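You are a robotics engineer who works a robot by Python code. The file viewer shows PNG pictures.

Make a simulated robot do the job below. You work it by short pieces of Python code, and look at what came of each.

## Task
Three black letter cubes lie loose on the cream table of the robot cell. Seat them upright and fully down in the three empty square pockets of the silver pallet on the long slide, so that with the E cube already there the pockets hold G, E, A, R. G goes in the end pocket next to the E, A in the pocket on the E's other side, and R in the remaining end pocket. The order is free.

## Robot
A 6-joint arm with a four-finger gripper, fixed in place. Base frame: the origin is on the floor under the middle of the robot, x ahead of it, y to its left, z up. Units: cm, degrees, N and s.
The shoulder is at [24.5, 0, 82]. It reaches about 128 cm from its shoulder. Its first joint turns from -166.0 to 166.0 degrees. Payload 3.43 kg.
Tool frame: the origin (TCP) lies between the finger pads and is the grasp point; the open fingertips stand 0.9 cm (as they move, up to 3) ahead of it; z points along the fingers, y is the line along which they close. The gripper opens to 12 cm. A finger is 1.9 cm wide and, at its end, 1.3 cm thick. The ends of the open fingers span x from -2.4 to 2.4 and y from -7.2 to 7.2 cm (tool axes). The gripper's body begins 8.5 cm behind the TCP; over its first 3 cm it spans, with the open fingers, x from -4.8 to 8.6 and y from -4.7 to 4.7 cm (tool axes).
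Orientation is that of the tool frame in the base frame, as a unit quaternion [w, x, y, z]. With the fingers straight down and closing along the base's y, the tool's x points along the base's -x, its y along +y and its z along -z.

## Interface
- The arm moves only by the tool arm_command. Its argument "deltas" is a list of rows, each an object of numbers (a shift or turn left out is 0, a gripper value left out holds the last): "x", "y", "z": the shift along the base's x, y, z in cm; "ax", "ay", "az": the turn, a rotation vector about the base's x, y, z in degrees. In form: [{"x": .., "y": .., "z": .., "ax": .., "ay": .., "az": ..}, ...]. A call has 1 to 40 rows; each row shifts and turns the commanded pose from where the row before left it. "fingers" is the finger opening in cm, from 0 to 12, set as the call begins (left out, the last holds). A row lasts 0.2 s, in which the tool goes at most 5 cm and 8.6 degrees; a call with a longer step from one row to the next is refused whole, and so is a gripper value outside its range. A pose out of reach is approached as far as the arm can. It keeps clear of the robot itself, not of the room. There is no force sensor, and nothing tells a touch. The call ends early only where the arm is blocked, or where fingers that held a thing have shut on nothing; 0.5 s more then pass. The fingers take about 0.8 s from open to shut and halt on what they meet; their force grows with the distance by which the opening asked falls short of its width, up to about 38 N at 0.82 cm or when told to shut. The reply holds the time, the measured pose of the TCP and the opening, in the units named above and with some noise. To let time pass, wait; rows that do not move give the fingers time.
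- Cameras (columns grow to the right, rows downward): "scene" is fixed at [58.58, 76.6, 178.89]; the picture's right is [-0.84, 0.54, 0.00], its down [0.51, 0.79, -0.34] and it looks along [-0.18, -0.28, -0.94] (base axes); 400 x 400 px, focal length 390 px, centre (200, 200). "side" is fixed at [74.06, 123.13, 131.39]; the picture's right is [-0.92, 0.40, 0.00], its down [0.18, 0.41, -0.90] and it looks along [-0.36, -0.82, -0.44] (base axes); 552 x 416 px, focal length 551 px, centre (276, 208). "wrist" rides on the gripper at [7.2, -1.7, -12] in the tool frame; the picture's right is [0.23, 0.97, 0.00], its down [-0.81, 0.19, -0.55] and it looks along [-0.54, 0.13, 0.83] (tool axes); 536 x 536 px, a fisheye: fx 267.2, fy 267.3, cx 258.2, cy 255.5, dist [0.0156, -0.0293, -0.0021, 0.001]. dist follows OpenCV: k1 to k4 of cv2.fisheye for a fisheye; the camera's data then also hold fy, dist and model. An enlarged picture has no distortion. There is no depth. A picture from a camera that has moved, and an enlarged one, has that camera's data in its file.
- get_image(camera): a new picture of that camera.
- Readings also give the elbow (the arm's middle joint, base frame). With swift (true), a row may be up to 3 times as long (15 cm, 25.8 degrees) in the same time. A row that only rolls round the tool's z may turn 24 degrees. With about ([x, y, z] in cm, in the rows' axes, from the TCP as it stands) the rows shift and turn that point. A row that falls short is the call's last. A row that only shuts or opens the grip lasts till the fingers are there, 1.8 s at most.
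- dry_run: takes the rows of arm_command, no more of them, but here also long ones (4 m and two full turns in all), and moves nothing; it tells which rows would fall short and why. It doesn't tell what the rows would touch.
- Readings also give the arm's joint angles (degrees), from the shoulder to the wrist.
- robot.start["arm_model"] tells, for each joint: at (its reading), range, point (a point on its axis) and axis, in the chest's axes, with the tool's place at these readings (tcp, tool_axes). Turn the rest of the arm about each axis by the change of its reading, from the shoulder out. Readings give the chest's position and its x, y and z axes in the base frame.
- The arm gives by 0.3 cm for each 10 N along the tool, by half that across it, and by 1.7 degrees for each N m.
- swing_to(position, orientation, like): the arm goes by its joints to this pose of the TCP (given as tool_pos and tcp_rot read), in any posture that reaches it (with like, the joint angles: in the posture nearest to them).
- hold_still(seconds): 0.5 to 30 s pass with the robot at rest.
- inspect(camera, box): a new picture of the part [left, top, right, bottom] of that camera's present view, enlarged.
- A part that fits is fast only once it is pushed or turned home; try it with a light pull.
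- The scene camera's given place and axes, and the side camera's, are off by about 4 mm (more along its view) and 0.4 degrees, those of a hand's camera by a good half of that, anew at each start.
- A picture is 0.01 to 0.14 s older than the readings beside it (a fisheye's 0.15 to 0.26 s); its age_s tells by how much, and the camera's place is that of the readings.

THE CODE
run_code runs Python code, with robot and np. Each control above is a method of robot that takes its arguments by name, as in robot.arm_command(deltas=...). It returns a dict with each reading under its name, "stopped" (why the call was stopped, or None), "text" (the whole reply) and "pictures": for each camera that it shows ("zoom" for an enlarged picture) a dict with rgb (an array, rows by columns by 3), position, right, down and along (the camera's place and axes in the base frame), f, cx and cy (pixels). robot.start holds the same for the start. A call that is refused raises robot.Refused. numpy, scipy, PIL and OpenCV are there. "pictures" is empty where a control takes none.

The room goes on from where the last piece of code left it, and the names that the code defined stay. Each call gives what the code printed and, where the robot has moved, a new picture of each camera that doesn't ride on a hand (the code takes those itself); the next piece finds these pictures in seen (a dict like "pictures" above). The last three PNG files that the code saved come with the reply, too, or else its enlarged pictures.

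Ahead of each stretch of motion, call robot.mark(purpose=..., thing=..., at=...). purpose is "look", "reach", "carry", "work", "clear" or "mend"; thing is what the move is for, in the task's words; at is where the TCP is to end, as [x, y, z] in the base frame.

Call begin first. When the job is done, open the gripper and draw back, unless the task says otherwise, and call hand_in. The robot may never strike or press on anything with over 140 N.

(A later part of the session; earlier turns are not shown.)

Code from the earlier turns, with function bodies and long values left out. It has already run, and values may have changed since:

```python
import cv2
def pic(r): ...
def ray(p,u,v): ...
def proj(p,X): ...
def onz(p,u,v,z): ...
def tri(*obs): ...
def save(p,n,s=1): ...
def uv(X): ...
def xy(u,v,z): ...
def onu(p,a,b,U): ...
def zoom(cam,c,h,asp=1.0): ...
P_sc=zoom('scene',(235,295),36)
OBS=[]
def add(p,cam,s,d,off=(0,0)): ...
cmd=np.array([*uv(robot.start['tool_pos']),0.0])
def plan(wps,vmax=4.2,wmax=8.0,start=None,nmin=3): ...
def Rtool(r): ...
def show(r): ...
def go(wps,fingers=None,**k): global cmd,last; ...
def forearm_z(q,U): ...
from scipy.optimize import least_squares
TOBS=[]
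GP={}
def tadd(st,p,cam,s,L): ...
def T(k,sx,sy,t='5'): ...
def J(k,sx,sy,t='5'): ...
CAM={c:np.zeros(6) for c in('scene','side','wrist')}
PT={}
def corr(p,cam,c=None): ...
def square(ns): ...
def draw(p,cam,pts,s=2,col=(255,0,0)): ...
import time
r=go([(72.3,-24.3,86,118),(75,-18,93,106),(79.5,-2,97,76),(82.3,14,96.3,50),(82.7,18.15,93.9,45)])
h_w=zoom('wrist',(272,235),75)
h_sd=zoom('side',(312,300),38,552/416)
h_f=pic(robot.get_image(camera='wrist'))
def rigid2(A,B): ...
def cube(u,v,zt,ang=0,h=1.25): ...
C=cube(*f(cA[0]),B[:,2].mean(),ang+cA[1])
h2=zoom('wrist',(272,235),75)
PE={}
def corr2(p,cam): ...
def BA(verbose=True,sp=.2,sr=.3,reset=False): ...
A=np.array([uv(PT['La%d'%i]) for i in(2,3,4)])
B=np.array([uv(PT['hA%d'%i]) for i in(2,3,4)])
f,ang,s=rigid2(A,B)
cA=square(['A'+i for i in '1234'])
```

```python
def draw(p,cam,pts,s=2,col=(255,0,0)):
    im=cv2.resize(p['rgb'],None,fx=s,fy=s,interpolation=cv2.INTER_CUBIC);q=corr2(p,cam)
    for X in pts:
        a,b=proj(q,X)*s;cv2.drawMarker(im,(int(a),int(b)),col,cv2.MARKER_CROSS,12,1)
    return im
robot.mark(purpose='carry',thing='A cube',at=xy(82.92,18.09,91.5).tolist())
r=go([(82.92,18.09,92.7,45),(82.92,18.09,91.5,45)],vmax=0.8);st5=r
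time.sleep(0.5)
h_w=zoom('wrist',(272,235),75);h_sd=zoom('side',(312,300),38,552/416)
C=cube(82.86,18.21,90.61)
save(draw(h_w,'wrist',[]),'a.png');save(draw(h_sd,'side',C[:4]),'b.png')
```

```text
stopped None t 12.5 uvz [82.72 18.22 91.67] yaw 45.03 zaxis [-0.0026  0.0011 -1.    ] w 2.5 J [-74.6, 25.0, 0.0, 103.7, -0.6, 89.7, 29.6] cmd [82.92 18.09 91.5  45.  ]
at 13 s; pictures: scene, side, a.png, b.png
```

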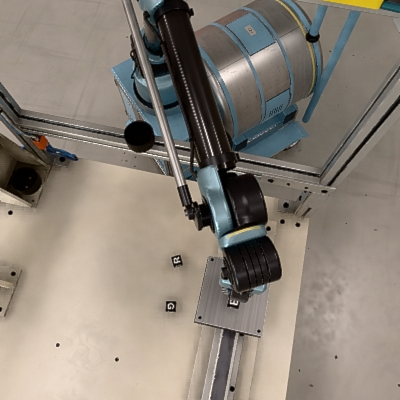

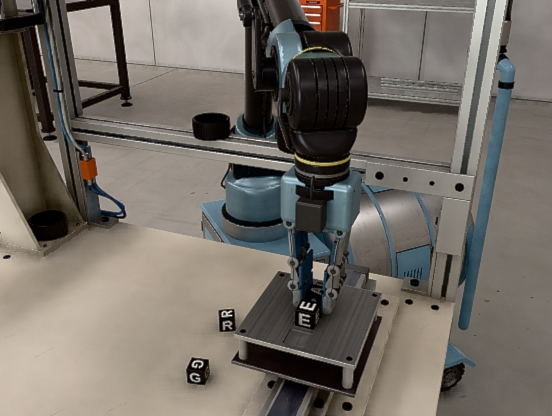

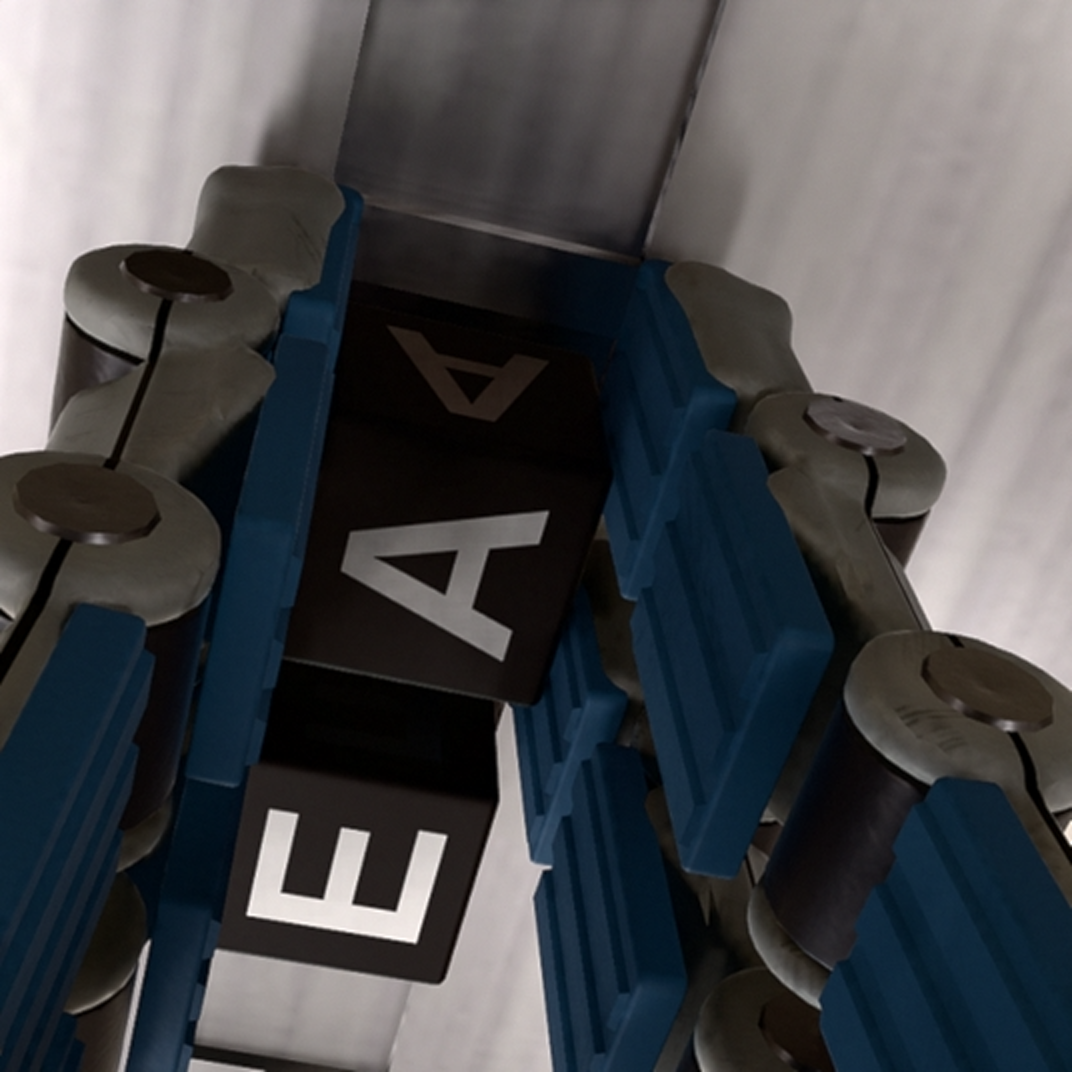

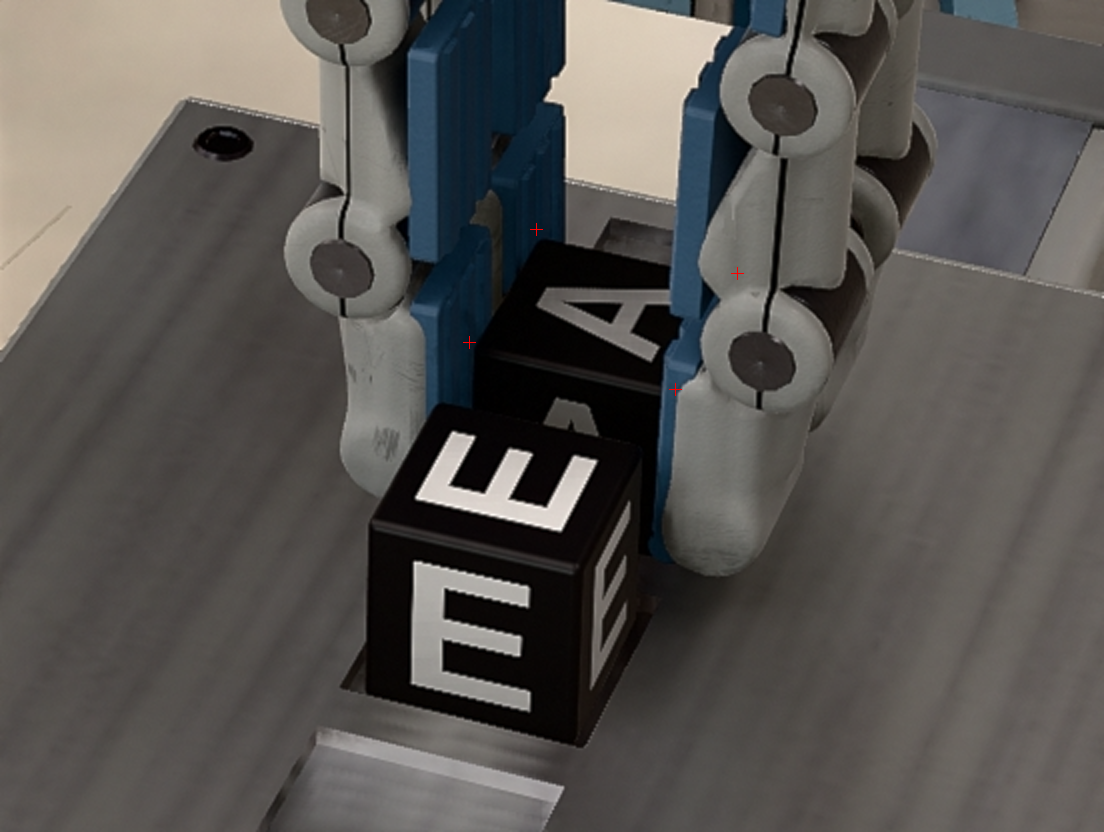

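```python
add(h_w,'wrist',2,dict(E1=(270,807),E2=(448,835),E3=(417,944),E4=(246,914),pRc=(645,263),sA1=(549,511),sA2=(503,661),sA3=(341,571),sA4=(350,532)))
add(h_sd,'side',2,dict(sA2=(653,361),sA3=(535,307),sA4=(546,287)))
BA(False)
B=np.array([uv(PT['sA%d'%i]) for i in(2,3,4)]);A=np.array([uv(PT['La%d'%i]) for i in(2,3,4)]);print(B)
f,ang,s=rigid2(A,B);cA=square(['A'+i for i in '1234']);print('held centre',f(cA[0]),ang+cA[1],s,square(['pA'+i for i in 'abcd']))
print('E',[uv(PT['E%d'%i]) for i in(1,2,3,4)])
for k in 'RG': print(k,square([k+i for i in '1234']),square(['p'+k+i for i in 'abcd']))
z=zoom('wrist',(268,205),30);save((255*(z['rgb']/255.)**.45).astype(np.uint8),'a.png',1.5)
```

```text
rms 0.5330728980118147 max 3.1140643649249 2
 res A3 side 4226.0 [-2.5  1.3]
 res G2 wrist 1404.1 [ 1.3 -1.6]
 res G3 wrist 1404.1 [1.6 0.1]
 res A3 wrist 941.4 [1.4 1.7]
[[83.7  19.01 90.64]
 [83.15 17.42 90.62]
 [82.75 17.42 90.65]]
held centre [82.9283413  18.24103531] -88.8499473106088 0.9769318063097105 (array([82.85, 18.17, 88.35]), np.float64(0.1), np.float64(2.87))
E [array([85.8 , 17.3 , 90.62]), array([85.71, 19.01, 90.62]), array([87.12, 19.04, 90.61]), array([87.15, 17.32, 90.6 ])]
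R (array([78.33,  2.66, 79.33]), np.float64(28.2), np.float64(2.47)) (array([79.25, 18.18, 88.36]), np.float64(0.1), np.float64(2.88))
G (array([89.73,  3.89, 79.31]), np.float64(11.5), np.float64(2.48)) (array([90.02, 18.18, 88.34]), np.float64(0.1), np.float64(2.88))
at 13 s; pictures: a.png
```

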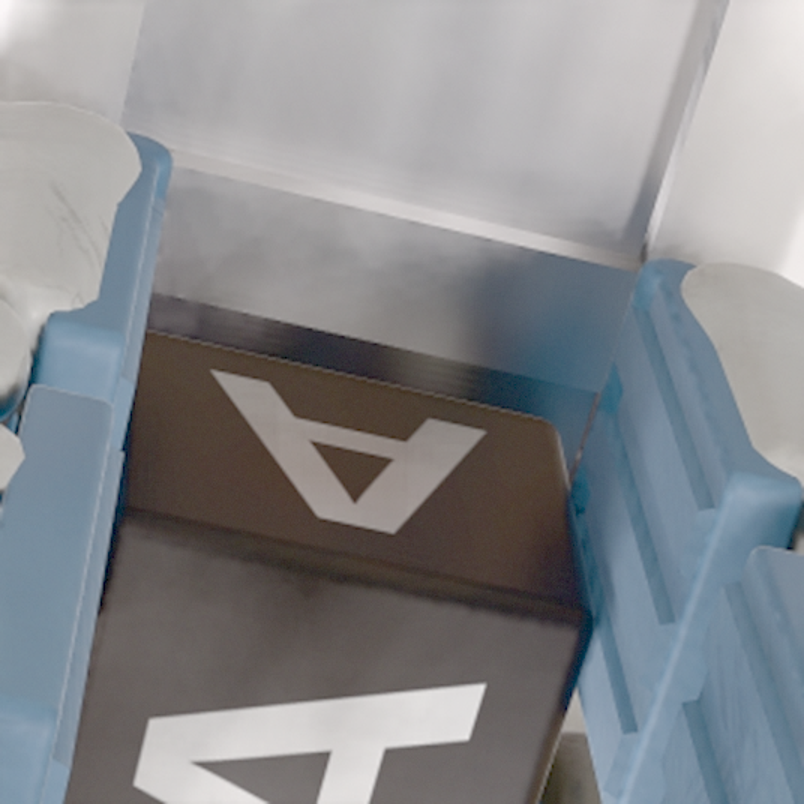

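```python
robot.mark(purpose='clear',thing='A cube',at=xy(82.92,18.09,91.5).tolist())
r=robot.arm_command(deltas=[{}],fingers=4.6);show(r)
robot.mark(purpose='reach',thing='R cube',at=xy(78.35,2.48,80.45).tolist())
r=go([(82.85,18.05,94.6,45),(81.8,14.5,96.3,52),(79.3,5.5,94.8,68),(78.4,2.6,89,73.2),(78.35,2.48,80.45,73.2)],vmax=3.4);st6=r
time.sleep(0.5)
r_w=zoom('wrist',(272,235),75)
save(draw(r_w,'wrist',[PT['R'+i] for i in '1234']),'a.png')
save(zoom('side',(312,300),38,552/416),'b.png',2)
```

```text
stopped None t 13.2 uvz [82.67 18.19 91.61] yaw 45.03 zaxis [-0.0026  0.0011 -1.    ] w 4.65 J [-74.6, 25.0, 0.0, 103.9, -0.5, 89.8, 29.5] cmd [82.92 18.09 91.5  45.  ]
stopped None t 16.0 uvz [78.16  2.51 80.67] yaw 73.07 zaxis [ 0.0016  0.0012 -1.    ] w 4.65 J [-64.2, 18.7, 0.0, 122.3, -0.7, 89.6, -8.9] cmd [78.35  2.48 80.45 73.2 ]
at 16 s; pictures: scene, side, a.png, b.png
```

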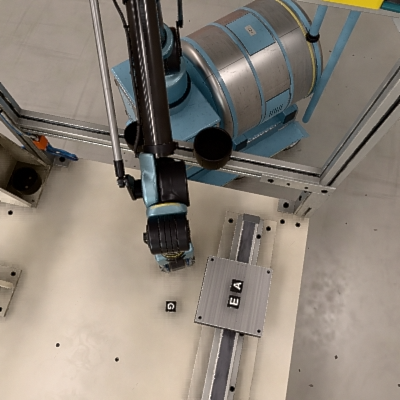

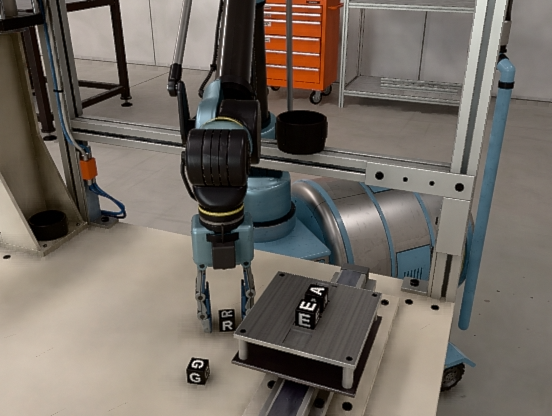

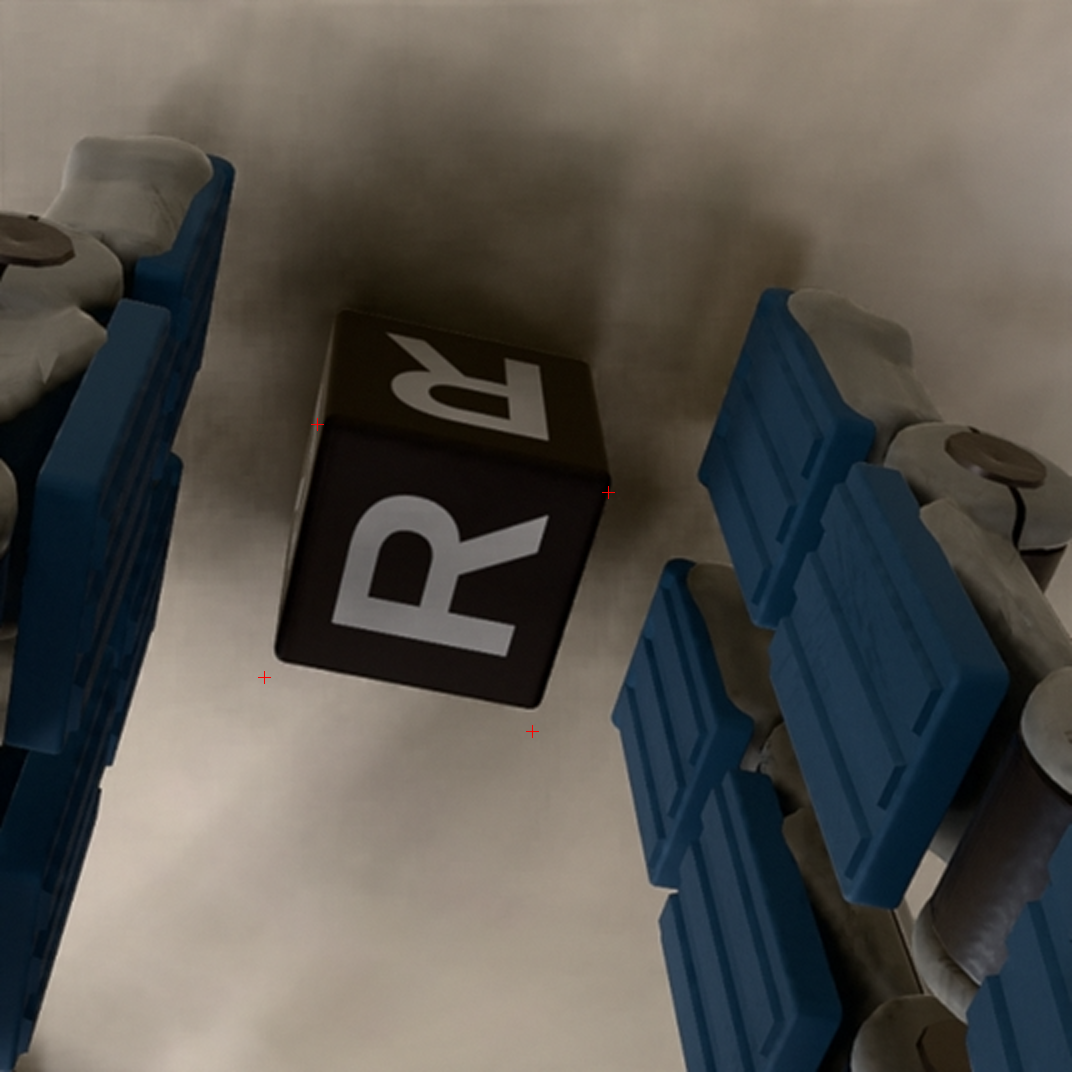

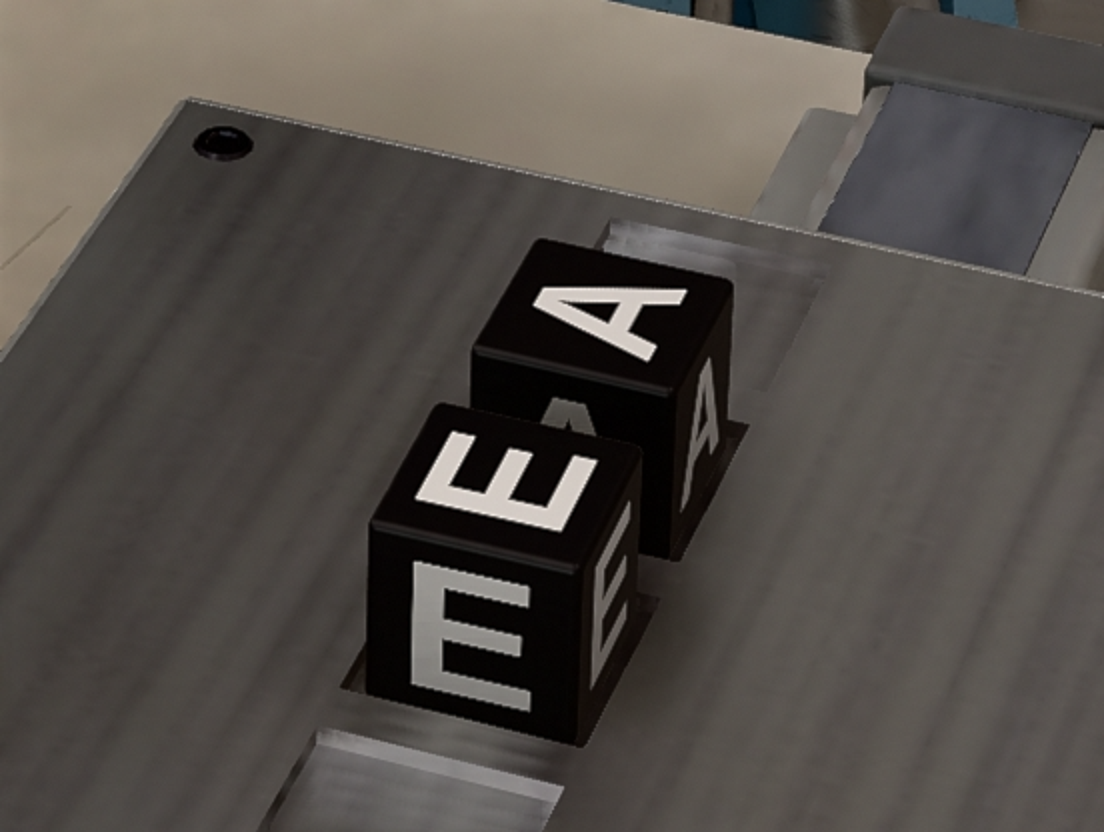

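```python
r_sd=zoom('side',(226,318),36,552/416)
r=robot.arm_command(deltas=[{}],fingers=1.9);show(r)
if r['stopped'] is None and 2.2<r['width']<2.7:
    robot.mark(purpose='carry',thing='R cube',at=xy(79.27,18.05,91.5).tolist())
    r=go([(78.35,2.5,88,72),(78.5,5,94.2,64),(79.1,14,95.6,49),(79.27,18.05,93.8,45)],vmax=3.4);st7=r
    time.sleep(0.5)
    h_w=zoom('wrist',(272,225),75);save(h_w,'a.png',2)
    h_sd=zoom('side',(316,294),38,552/416);save(h_sd,'b.png',2)
    h_f=pic(robot.get_image(camera='wrist'));save(h_f,'c.png',2)
```

```text
stopped None t 17.2 uvz [78.14  2.54 80.69] yaw 73.26 zaxis [-0.0012  0.0016 -1.    ] w 2.52 J [-64.2, 18.7, 0.0, 122.3, -0.5, 89.6, -9.0] cmd [78.35  2.48 80.45 73.2 ]
stopped None t 19.8 uvz [79.03 18.15 93.89] yaw 45.18 zaxis [-0.0011 -0.0026 -1.    ] w 2.52 J [-76.1, 20.8, 0.0, 102.8, -0.7, 90.0, 31.0] cmd [79.27 18.05 93.8  45.  ]
at 20 s; pictures: scene, side, a.png, b.png, c.png
```

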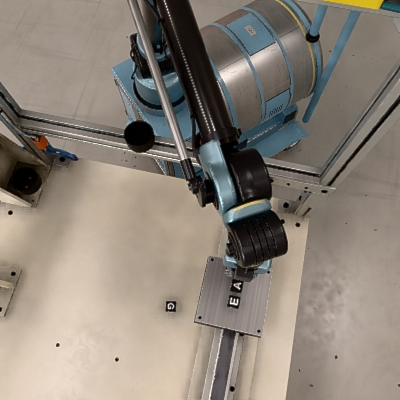

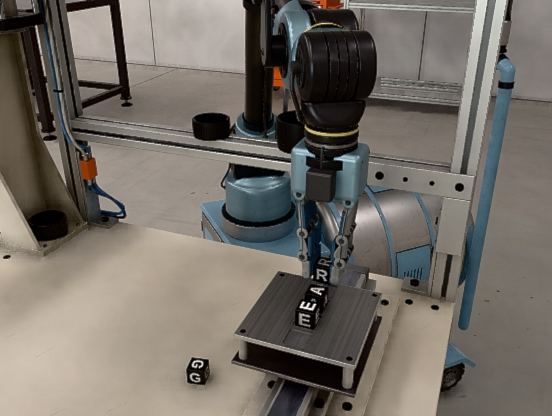

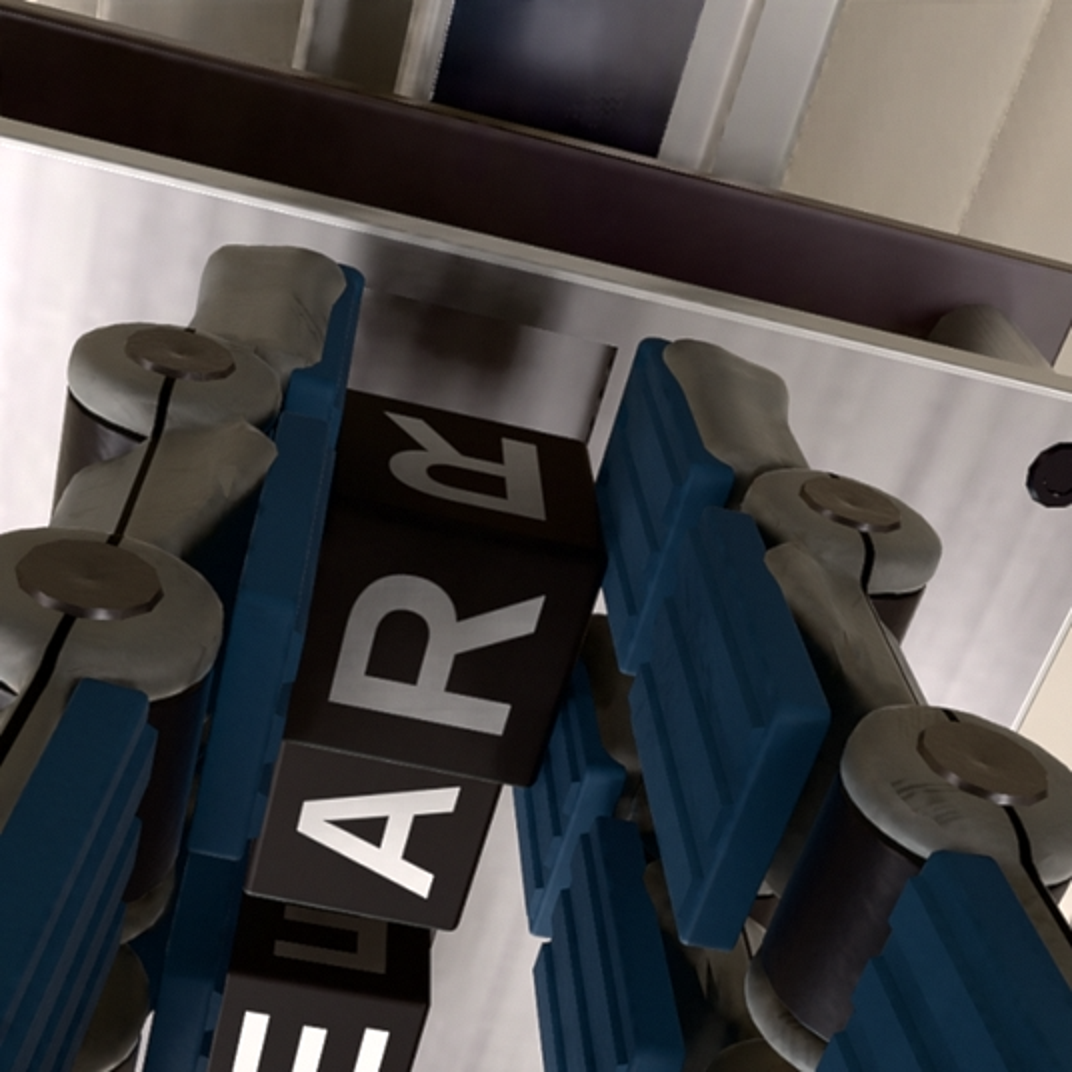

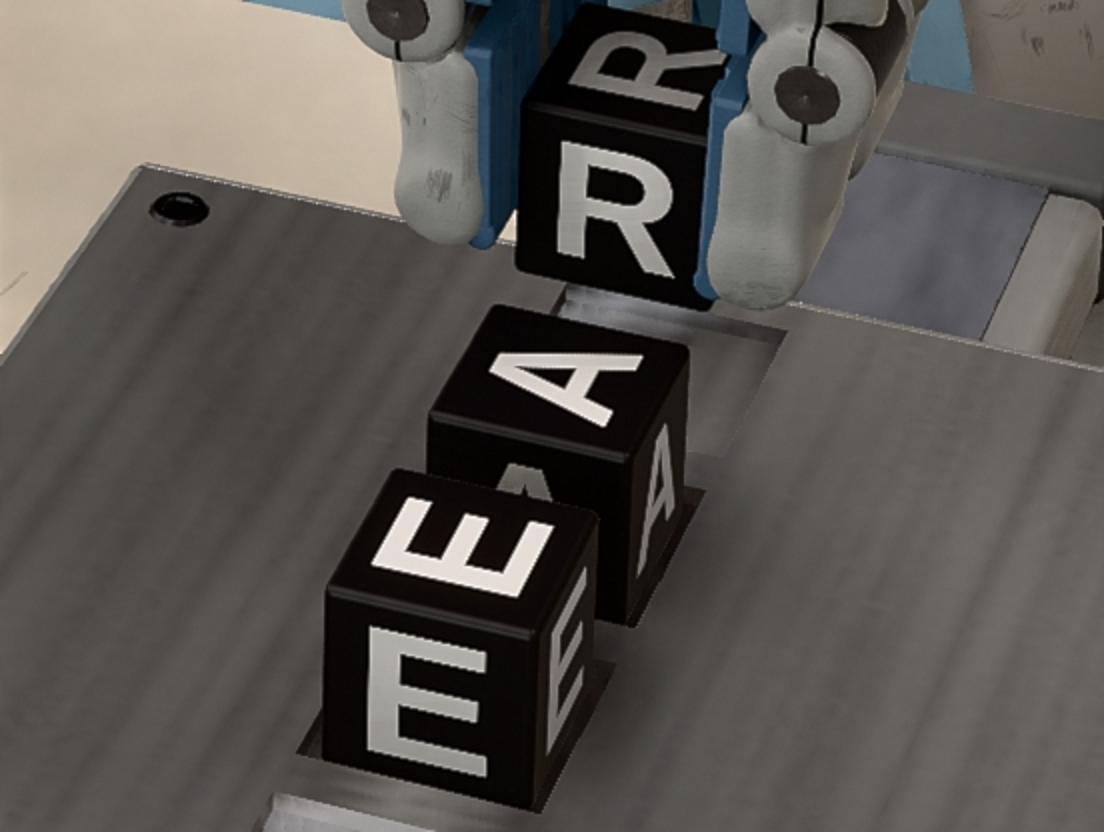

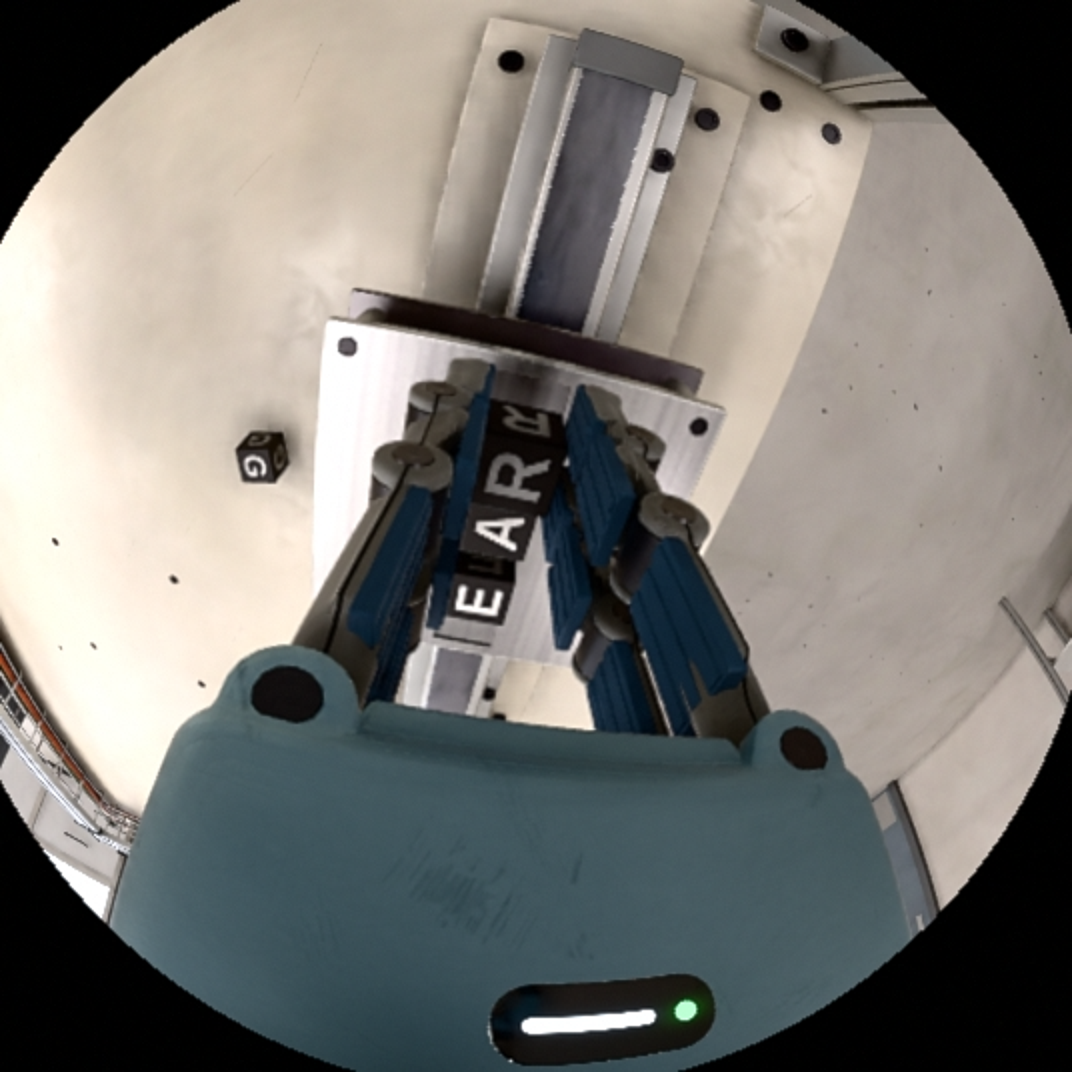

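```python
add(h_w,'wrist',2,dict(pRb=(617,347),E1=(245,1011),E2=(391,1031),fA1=(460,787),fA2=(426,898),fA3=(296,831),fA4=(303,802),hR1=(329,699),hR2=(502,736),hR3=(535,633),hR4=(511,705)))
add(h_sd,'side',2,dict(pRb=(788,332),fA1=(644,355),fA2=(606,427),fA3=(488,372),fA4=(499,352),hR1=(567,80),hR2=(698,110),hR3=(722,64),hR4=(706,94)))
add(h_f,'wrist',2,dict(s1=(347,346),s2=(699.5,426.5)))
BA(False)
# letter corners relative to the cube's top face, from the wrist picture on the table
q=corr2(r_w,'wrist');zt=79.45
cor=np.array([uv(onz(q,a/2,b/2,zt)) for a,b in[(323,414),(613,478),(539,711),(272,659)]])
A=np.array([uv(onz(q,a/2,b/2,zt)) for a,b in[(331,622),(507,657),(538,553),(516,626)]])
B=np.array([uv(PT['hR%d'%i]) for i in(1,2,3,4)]);print(B)
f,ang,s=rigid2(A,B);print('held',f(cor.mean(0)),ang+28.2,s,square(['pR'+i for i in 'abcd']))
print('A',[uv(PT['fA%d'%i]) for i in(1,2,3,4)]);print('E',[uv(PT['E%d'%i]) for i in(1,2,3,4)])
```

```text
rms 0.5343412165789894 max 3.141933503401333 2
 res A3 side 4226.0 [-2.5  1.3]
 res G2 wrist 1404.1 [ 1.3 -1.6]
 res G3 wrist 1404.1 [1.7 0.1]
 res A3 wrist 941.4 [1.4 1.7]
[[80.03 17.25 92.79]
 [80.06 18.86 92.77]
 [78.96 18.86 92.77]
 [79.71 18.86 92.79]]
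held [79.32880572 18.05476567] -0.8714973161954624 1.0261292056010303 (array([79.24, 18.16, 88.35]), np.float64(0.1), np.float64(2.88))
A [array([82.12, 18.96, 90.61]), array([83.67, 18.96, 90.61]), array([83.12, 17.36, 90.6 ]), array([82.71, 17.36, 90.62])]
E [array([85.79, 17.29, 90.61]), array([85.69, 19.  , 90.62]), array([87.1 , 19.03, 90.6 ]), array([87.14, 17.31, 90.6 ])]
at 20 s; pictures: none, as the robot has not moved
```

```python
robot.mark(purpose='carry',thing='R cube',at=xy(79.17,18.12,91.5).tolist())
r=go([(79.17,18.12,92.7,45),(79.17,18.12,91.5,45)],vmax=0.8)
time.sleep(0.5)
h_w=zoom('wrist',(272,225),75);save((255*(h_w['rgb']/255.)**.6).astype(np.uint8),'a.png',2)
h_sd=zoom('side',(316,294),38,552/416)
save(draw(h_sd,'side',[xy(b[0]-.09,b[1]+.1,90.61) for b in B]),'b.png')
```

```text
stopped None t 21.3 uvz [78.96 18.09 91.78] yaw 45.18 zaxis [ 0.  0. -1.] w 2.52 J [-76.1, 21.3, 0.0, 105.4, -0.7, 89.9, 31.0] cmd [79.17 18.12 91.5  45.  ]
at 21 s; pictures: scene, side, a.png, b.png
```

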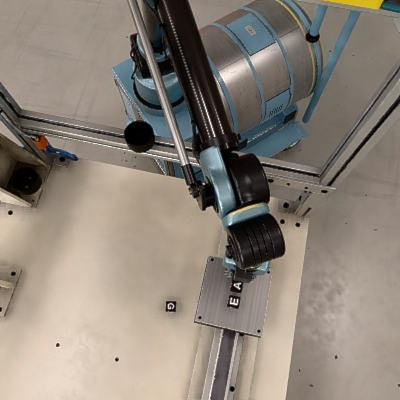

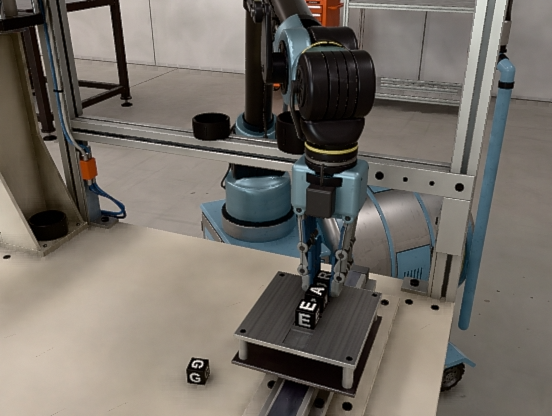

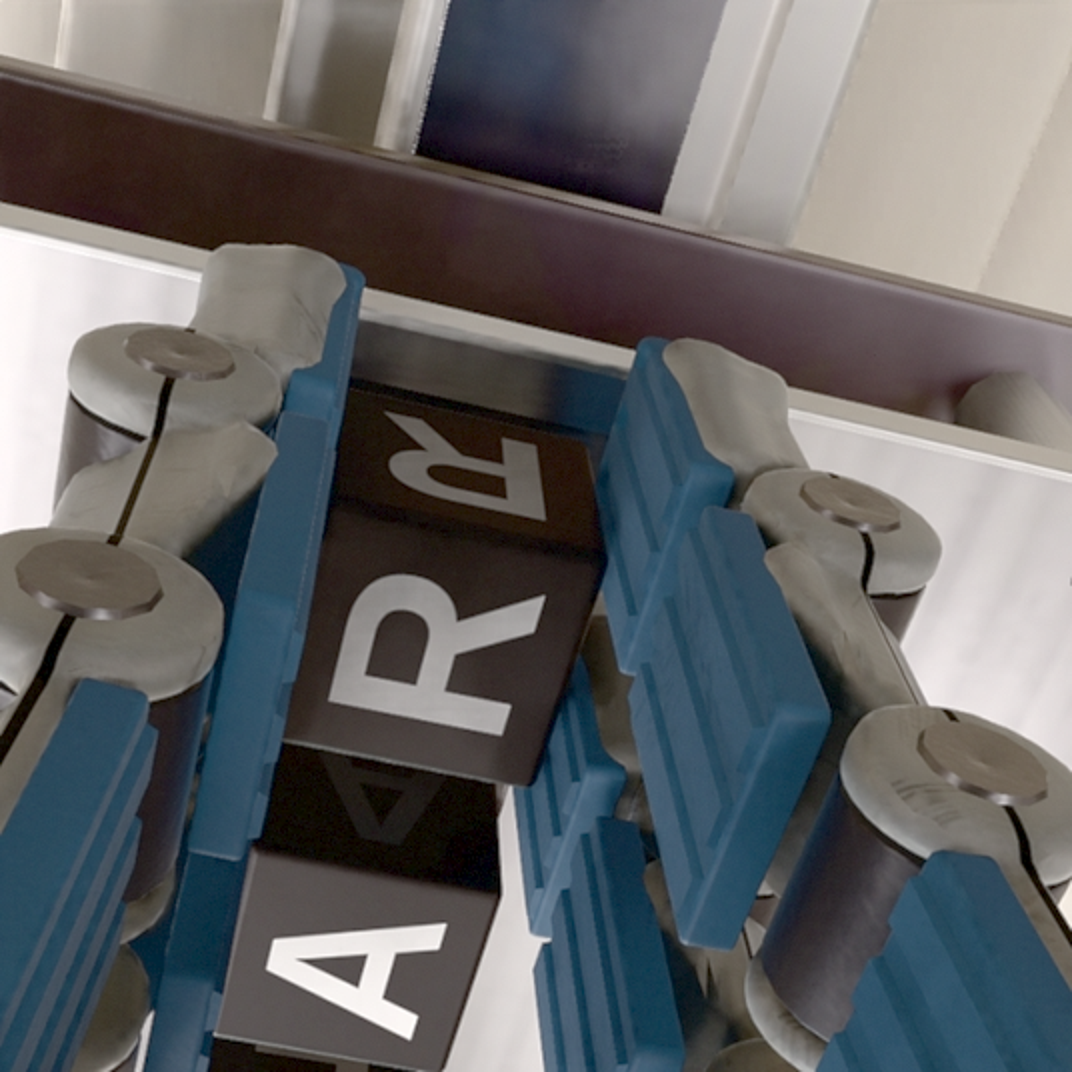

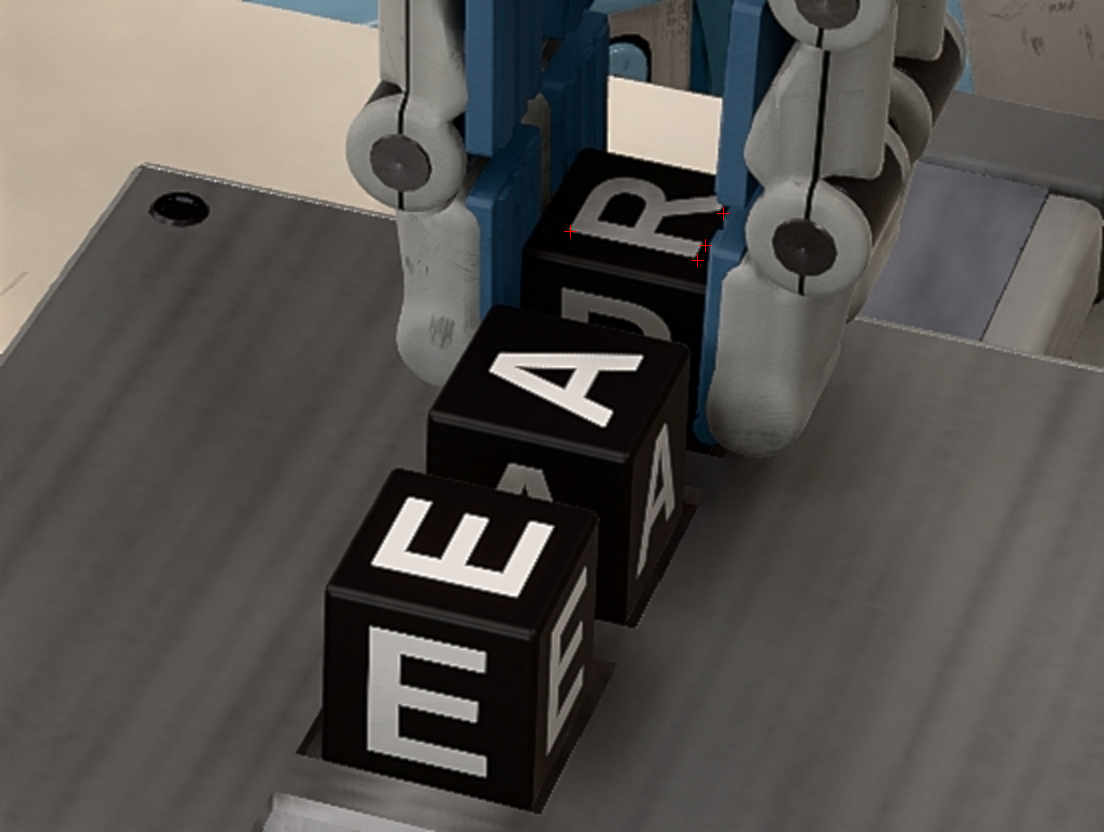

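```python
wpG=[(79.2,18.05,94.6,45),(81.5,14.5,96.3,48),(87.8,6,94.8,54.5),(89.7,3.85,89,56.5),(89.73,3.78,80.45,56.5)]
rows,Q=plan(wpG,vmax=3.4)
d=xy(0.7,14.3,0)
print(robot.dry_run(deltas=rows+[dict(z=14),dict(x=d[0]/2,y=d[1]/2,az=84),dict(x=d[0]/2,y=d[1]/2,az=84.5),dict(z=-3)])['text'])
robot.mark(purpose='clear',thing='R cube',at=xy(79.17,18.12,91.5).tolist())
r=robot.arm_command(deltas=[{}],fingers=4.6);show(r)
robot.mark(purpose='reach',thing='G cube',at=xy(89.73,3.78,80.45).tolist())
r=go(wpG,vmax=3.4)
time.sleep(0.5)
g_w=zoom('wrist',(272,235),75);save(g_w,'a.png',2)
save(zoom('side',(312,300),38,552/416),'b.png',2)
```

```text
every row is in reach
stopped None t 21.9 uvz [78.91 18.13 91.66] yaw 45.18 zaxis [-1.8e-03 -8.0e-04 -1.0e+00] w 4.64 J [-76.1, 21.5, 0.0, 105.6, -0.6, 89.9, 31.0] cmd [79.17 18.12 91.5  45.  ]
stopped None t 24.8 uvz [89.48  3.88 80.6 ] yaw 56.62 zaxis [-0.0019  0.0035 -1.    ] w 4.64 J [-62.3, 30.0, 0.0, 116.2, -0.6, 89.6, 5.7] cmd [89.73  3.78 80.45 56.5 ]
at 25 s; pictures: scene, side, a.png, b.png
```

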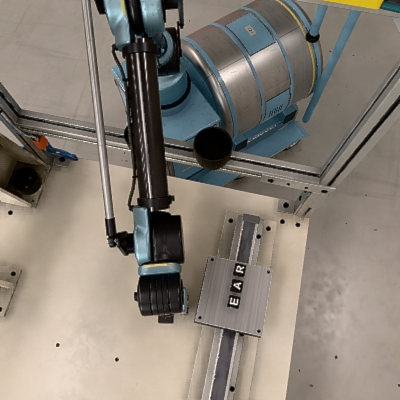

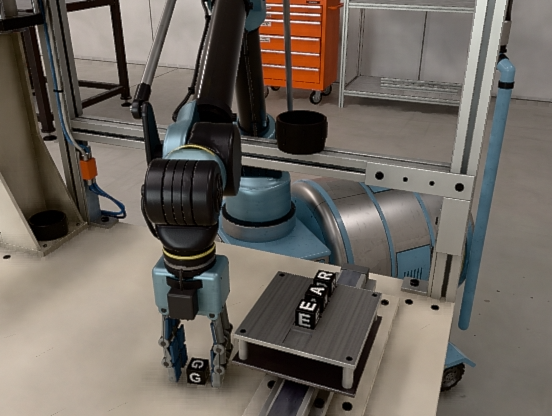

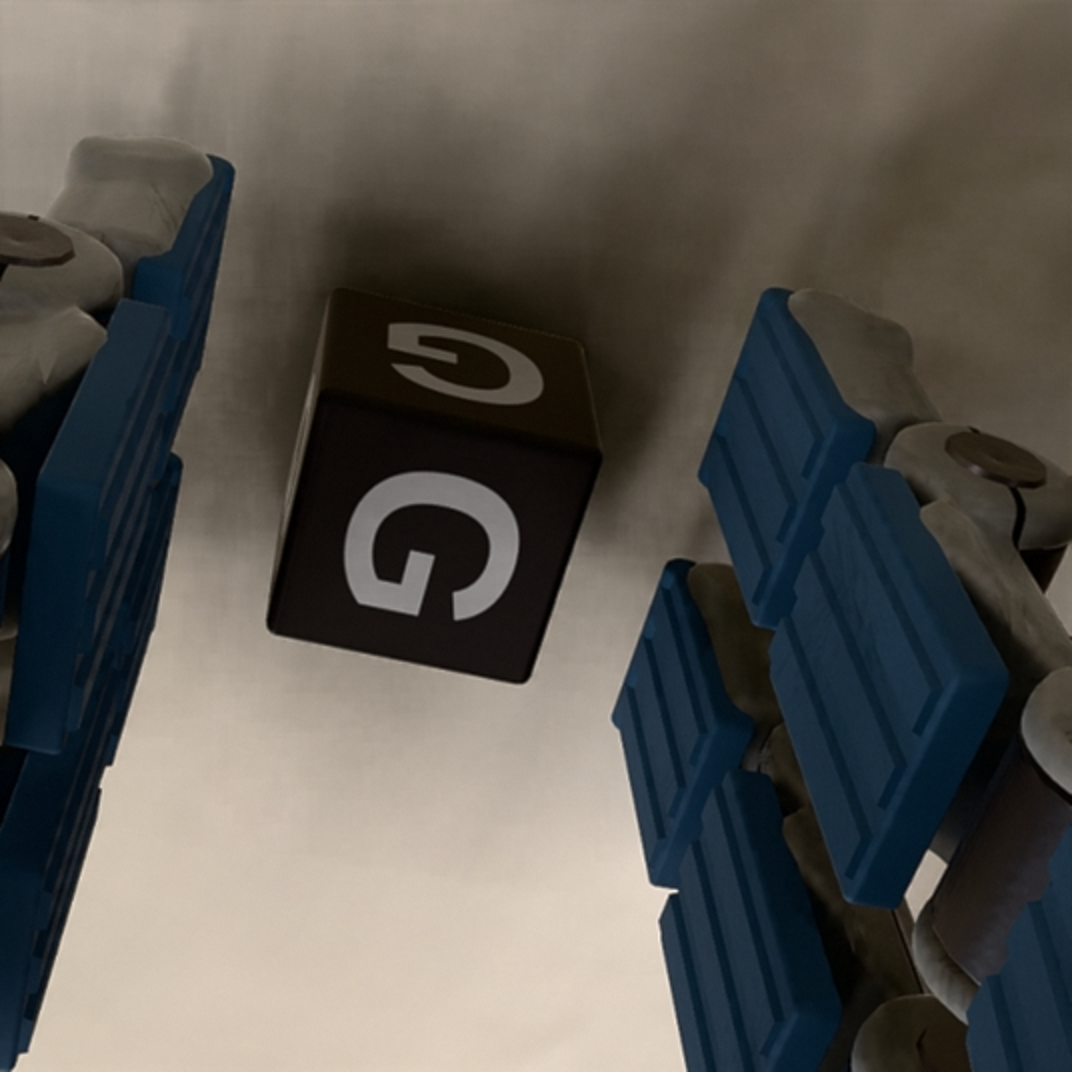

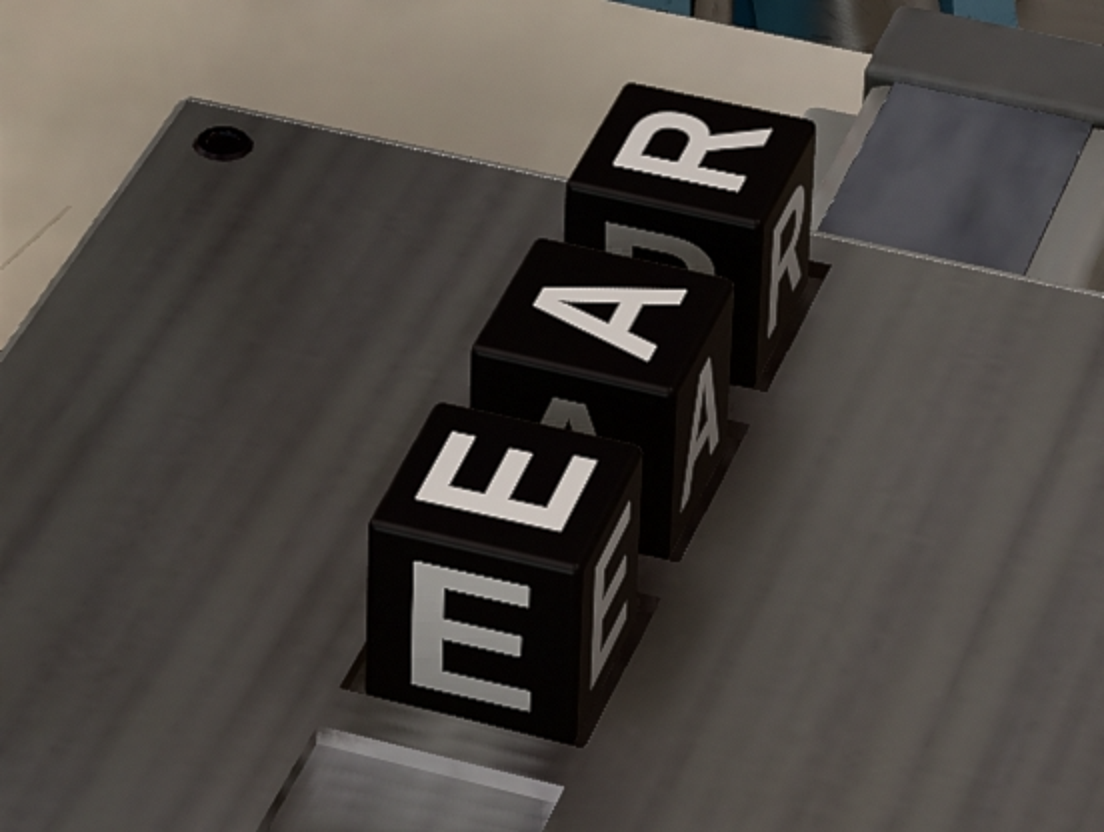

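```python
g_w2=zoom('wrist',(272,235),75);g_sd=zoom('side',(198,368),36,552/416)
save(draw(g_w2,'wrist',[PT['G'+i] for i in '1234']),'a.png');save(g_sd,'b.png',2)
print(g_w2['position'],g_w['position'])
e_sc=zoom('scene',(235,295),36);save(e_sc,'c.png',2.5)
q=corr2(P_sc,'scene');print([uv(onz(q,a/2.5,b/2.5,90.55)) for a,b in[(424,496),(581,529),(554,688),(398,654)]])
```

```text
[58.04 58.9  92.59] [58.04 58.9  92.59]
[array([85.21, 16.9 , 90.55]), array([85.18, 19.41, 90.55]), array([87.65, 19.44, 90.55]), array([87.68, 16.97, 90.55])]
at 25 s; pictures: a.png, b.png, c.png
```

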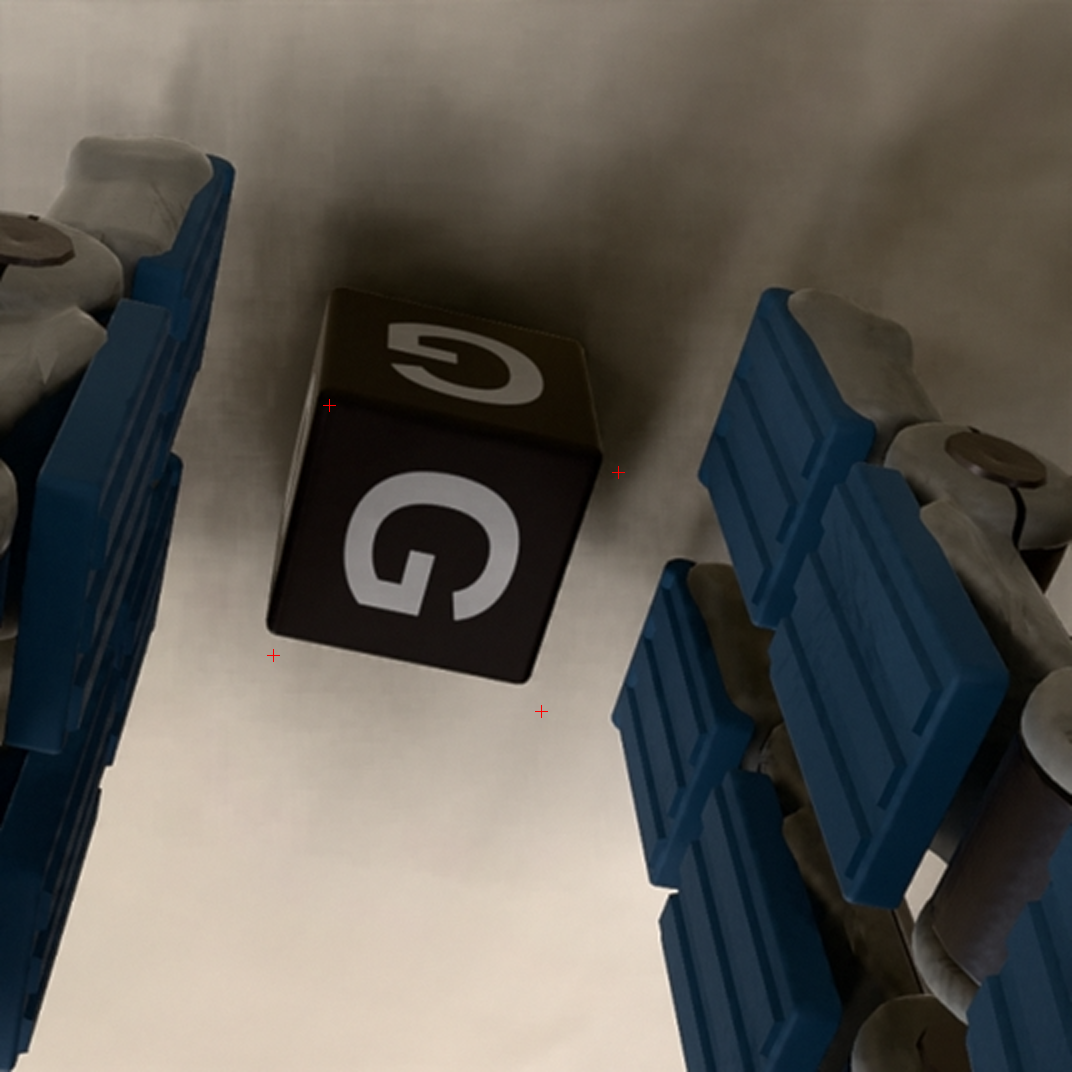

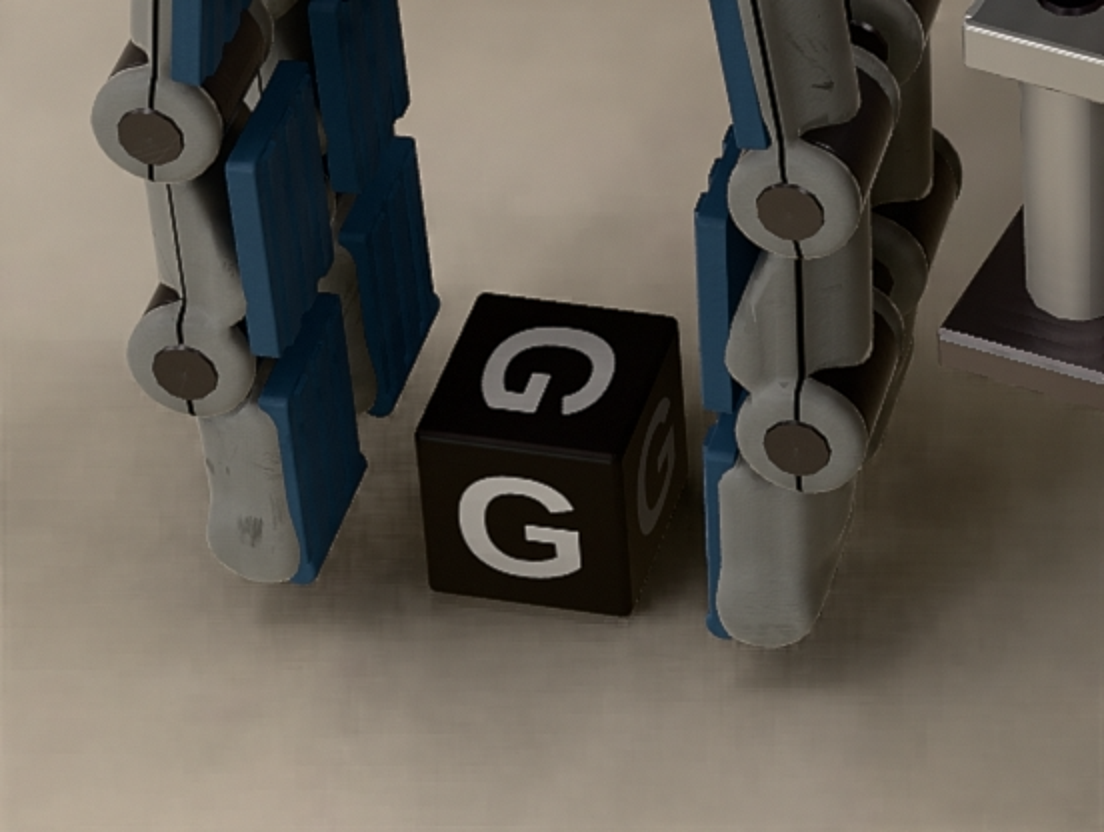

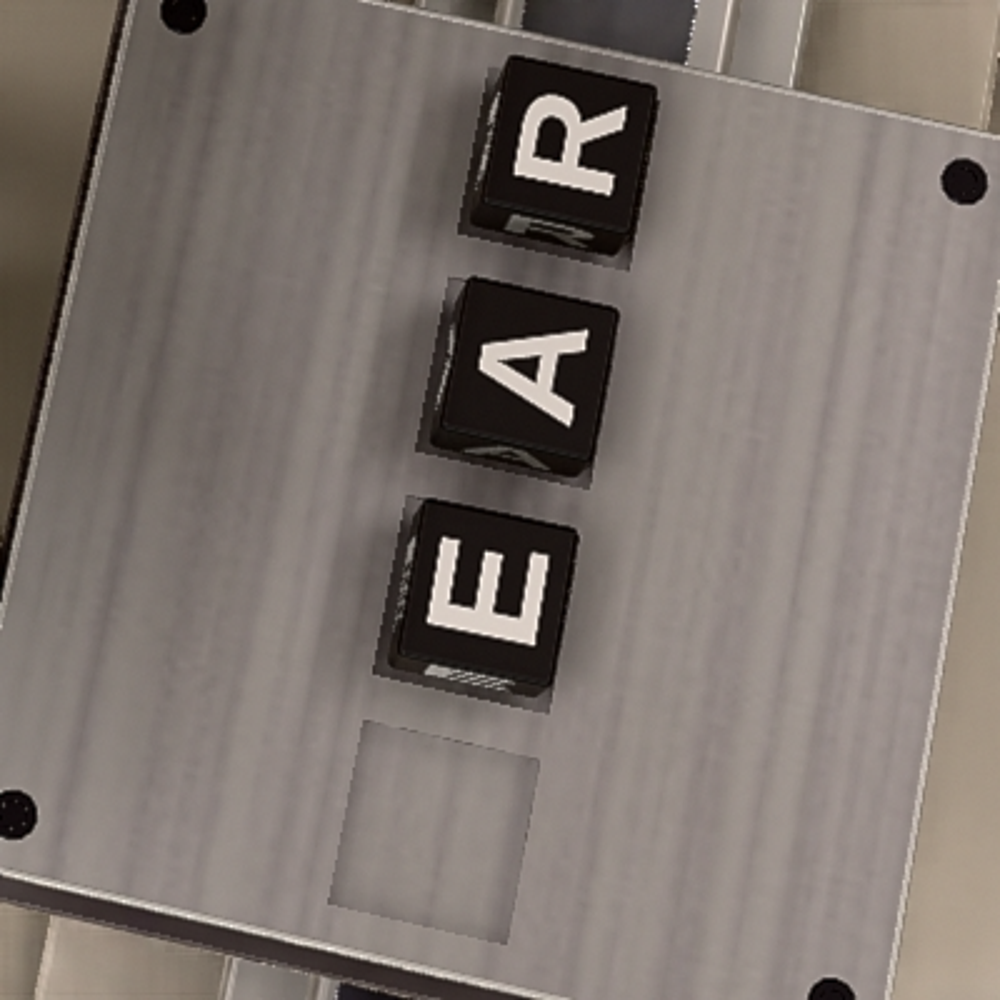

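```python
robot.mark(purpose='reach',thing='G cube',at=xy(89.5,3.7,80.45).tolist())
d=xy(-.23,-.08,0)
r=robot.arm_command(deltas=[dict(x=d[0],y=d[1])]);cmd[:2]+=(-.23,-.08)
r=robot.arm_command(deltas=[{}],fingers=1.9);show(r)
if r['stopped'] is None and 2.2<r['width']<2.7:
    robot.mark(purpose='carry',thing='G cube',at=xy(90.33,18.1,91.5).tolist())
    r=go([(89.5,3.7,83.5,60),(89.6,4.0,90.5,95),(89.9,8,94.8,140),(90.2,15,95.6,190),(90.33,18.1,93.9,225)],vmax=3.4,wmax=8.4)
    time.sleep(0.5)
    h_w=zoom('wrist',(272,235),75);save(h_w,'a.png',2)
    h_sd=zoom('side',(304,312),38,552/416);save(h_sd,'b.png',2)
    h_f=pic(robot.get_image(camera='wrist'));save(h_f,'c.png',2)
```

```text
stopped None t 26.5 uvz [89.19  3.83 80.61] yaw 56.72 zaxis [-0.0037  0.0026 -1.    ] w 2.49 J [-62.3, 29.7, 0.0, 116.3, -0.5, 89.6, 5.6] cmd [89.5   3.7  80.45 56.5 ]
stopped None t 31.4 uvz [90.18 18.32 94.06] yaw -135.08 zaxis [ 0.0015 -0.0037 -1.    ] w 2.49 J [-72.1, 32.4, 0.0, 96.5, -0.8, 89.9, -152.8] cmd [ 90.33  18.1   93.9  225.  ]
at 31 s; pictures: scene, side, a.png, b.png, c.png
```

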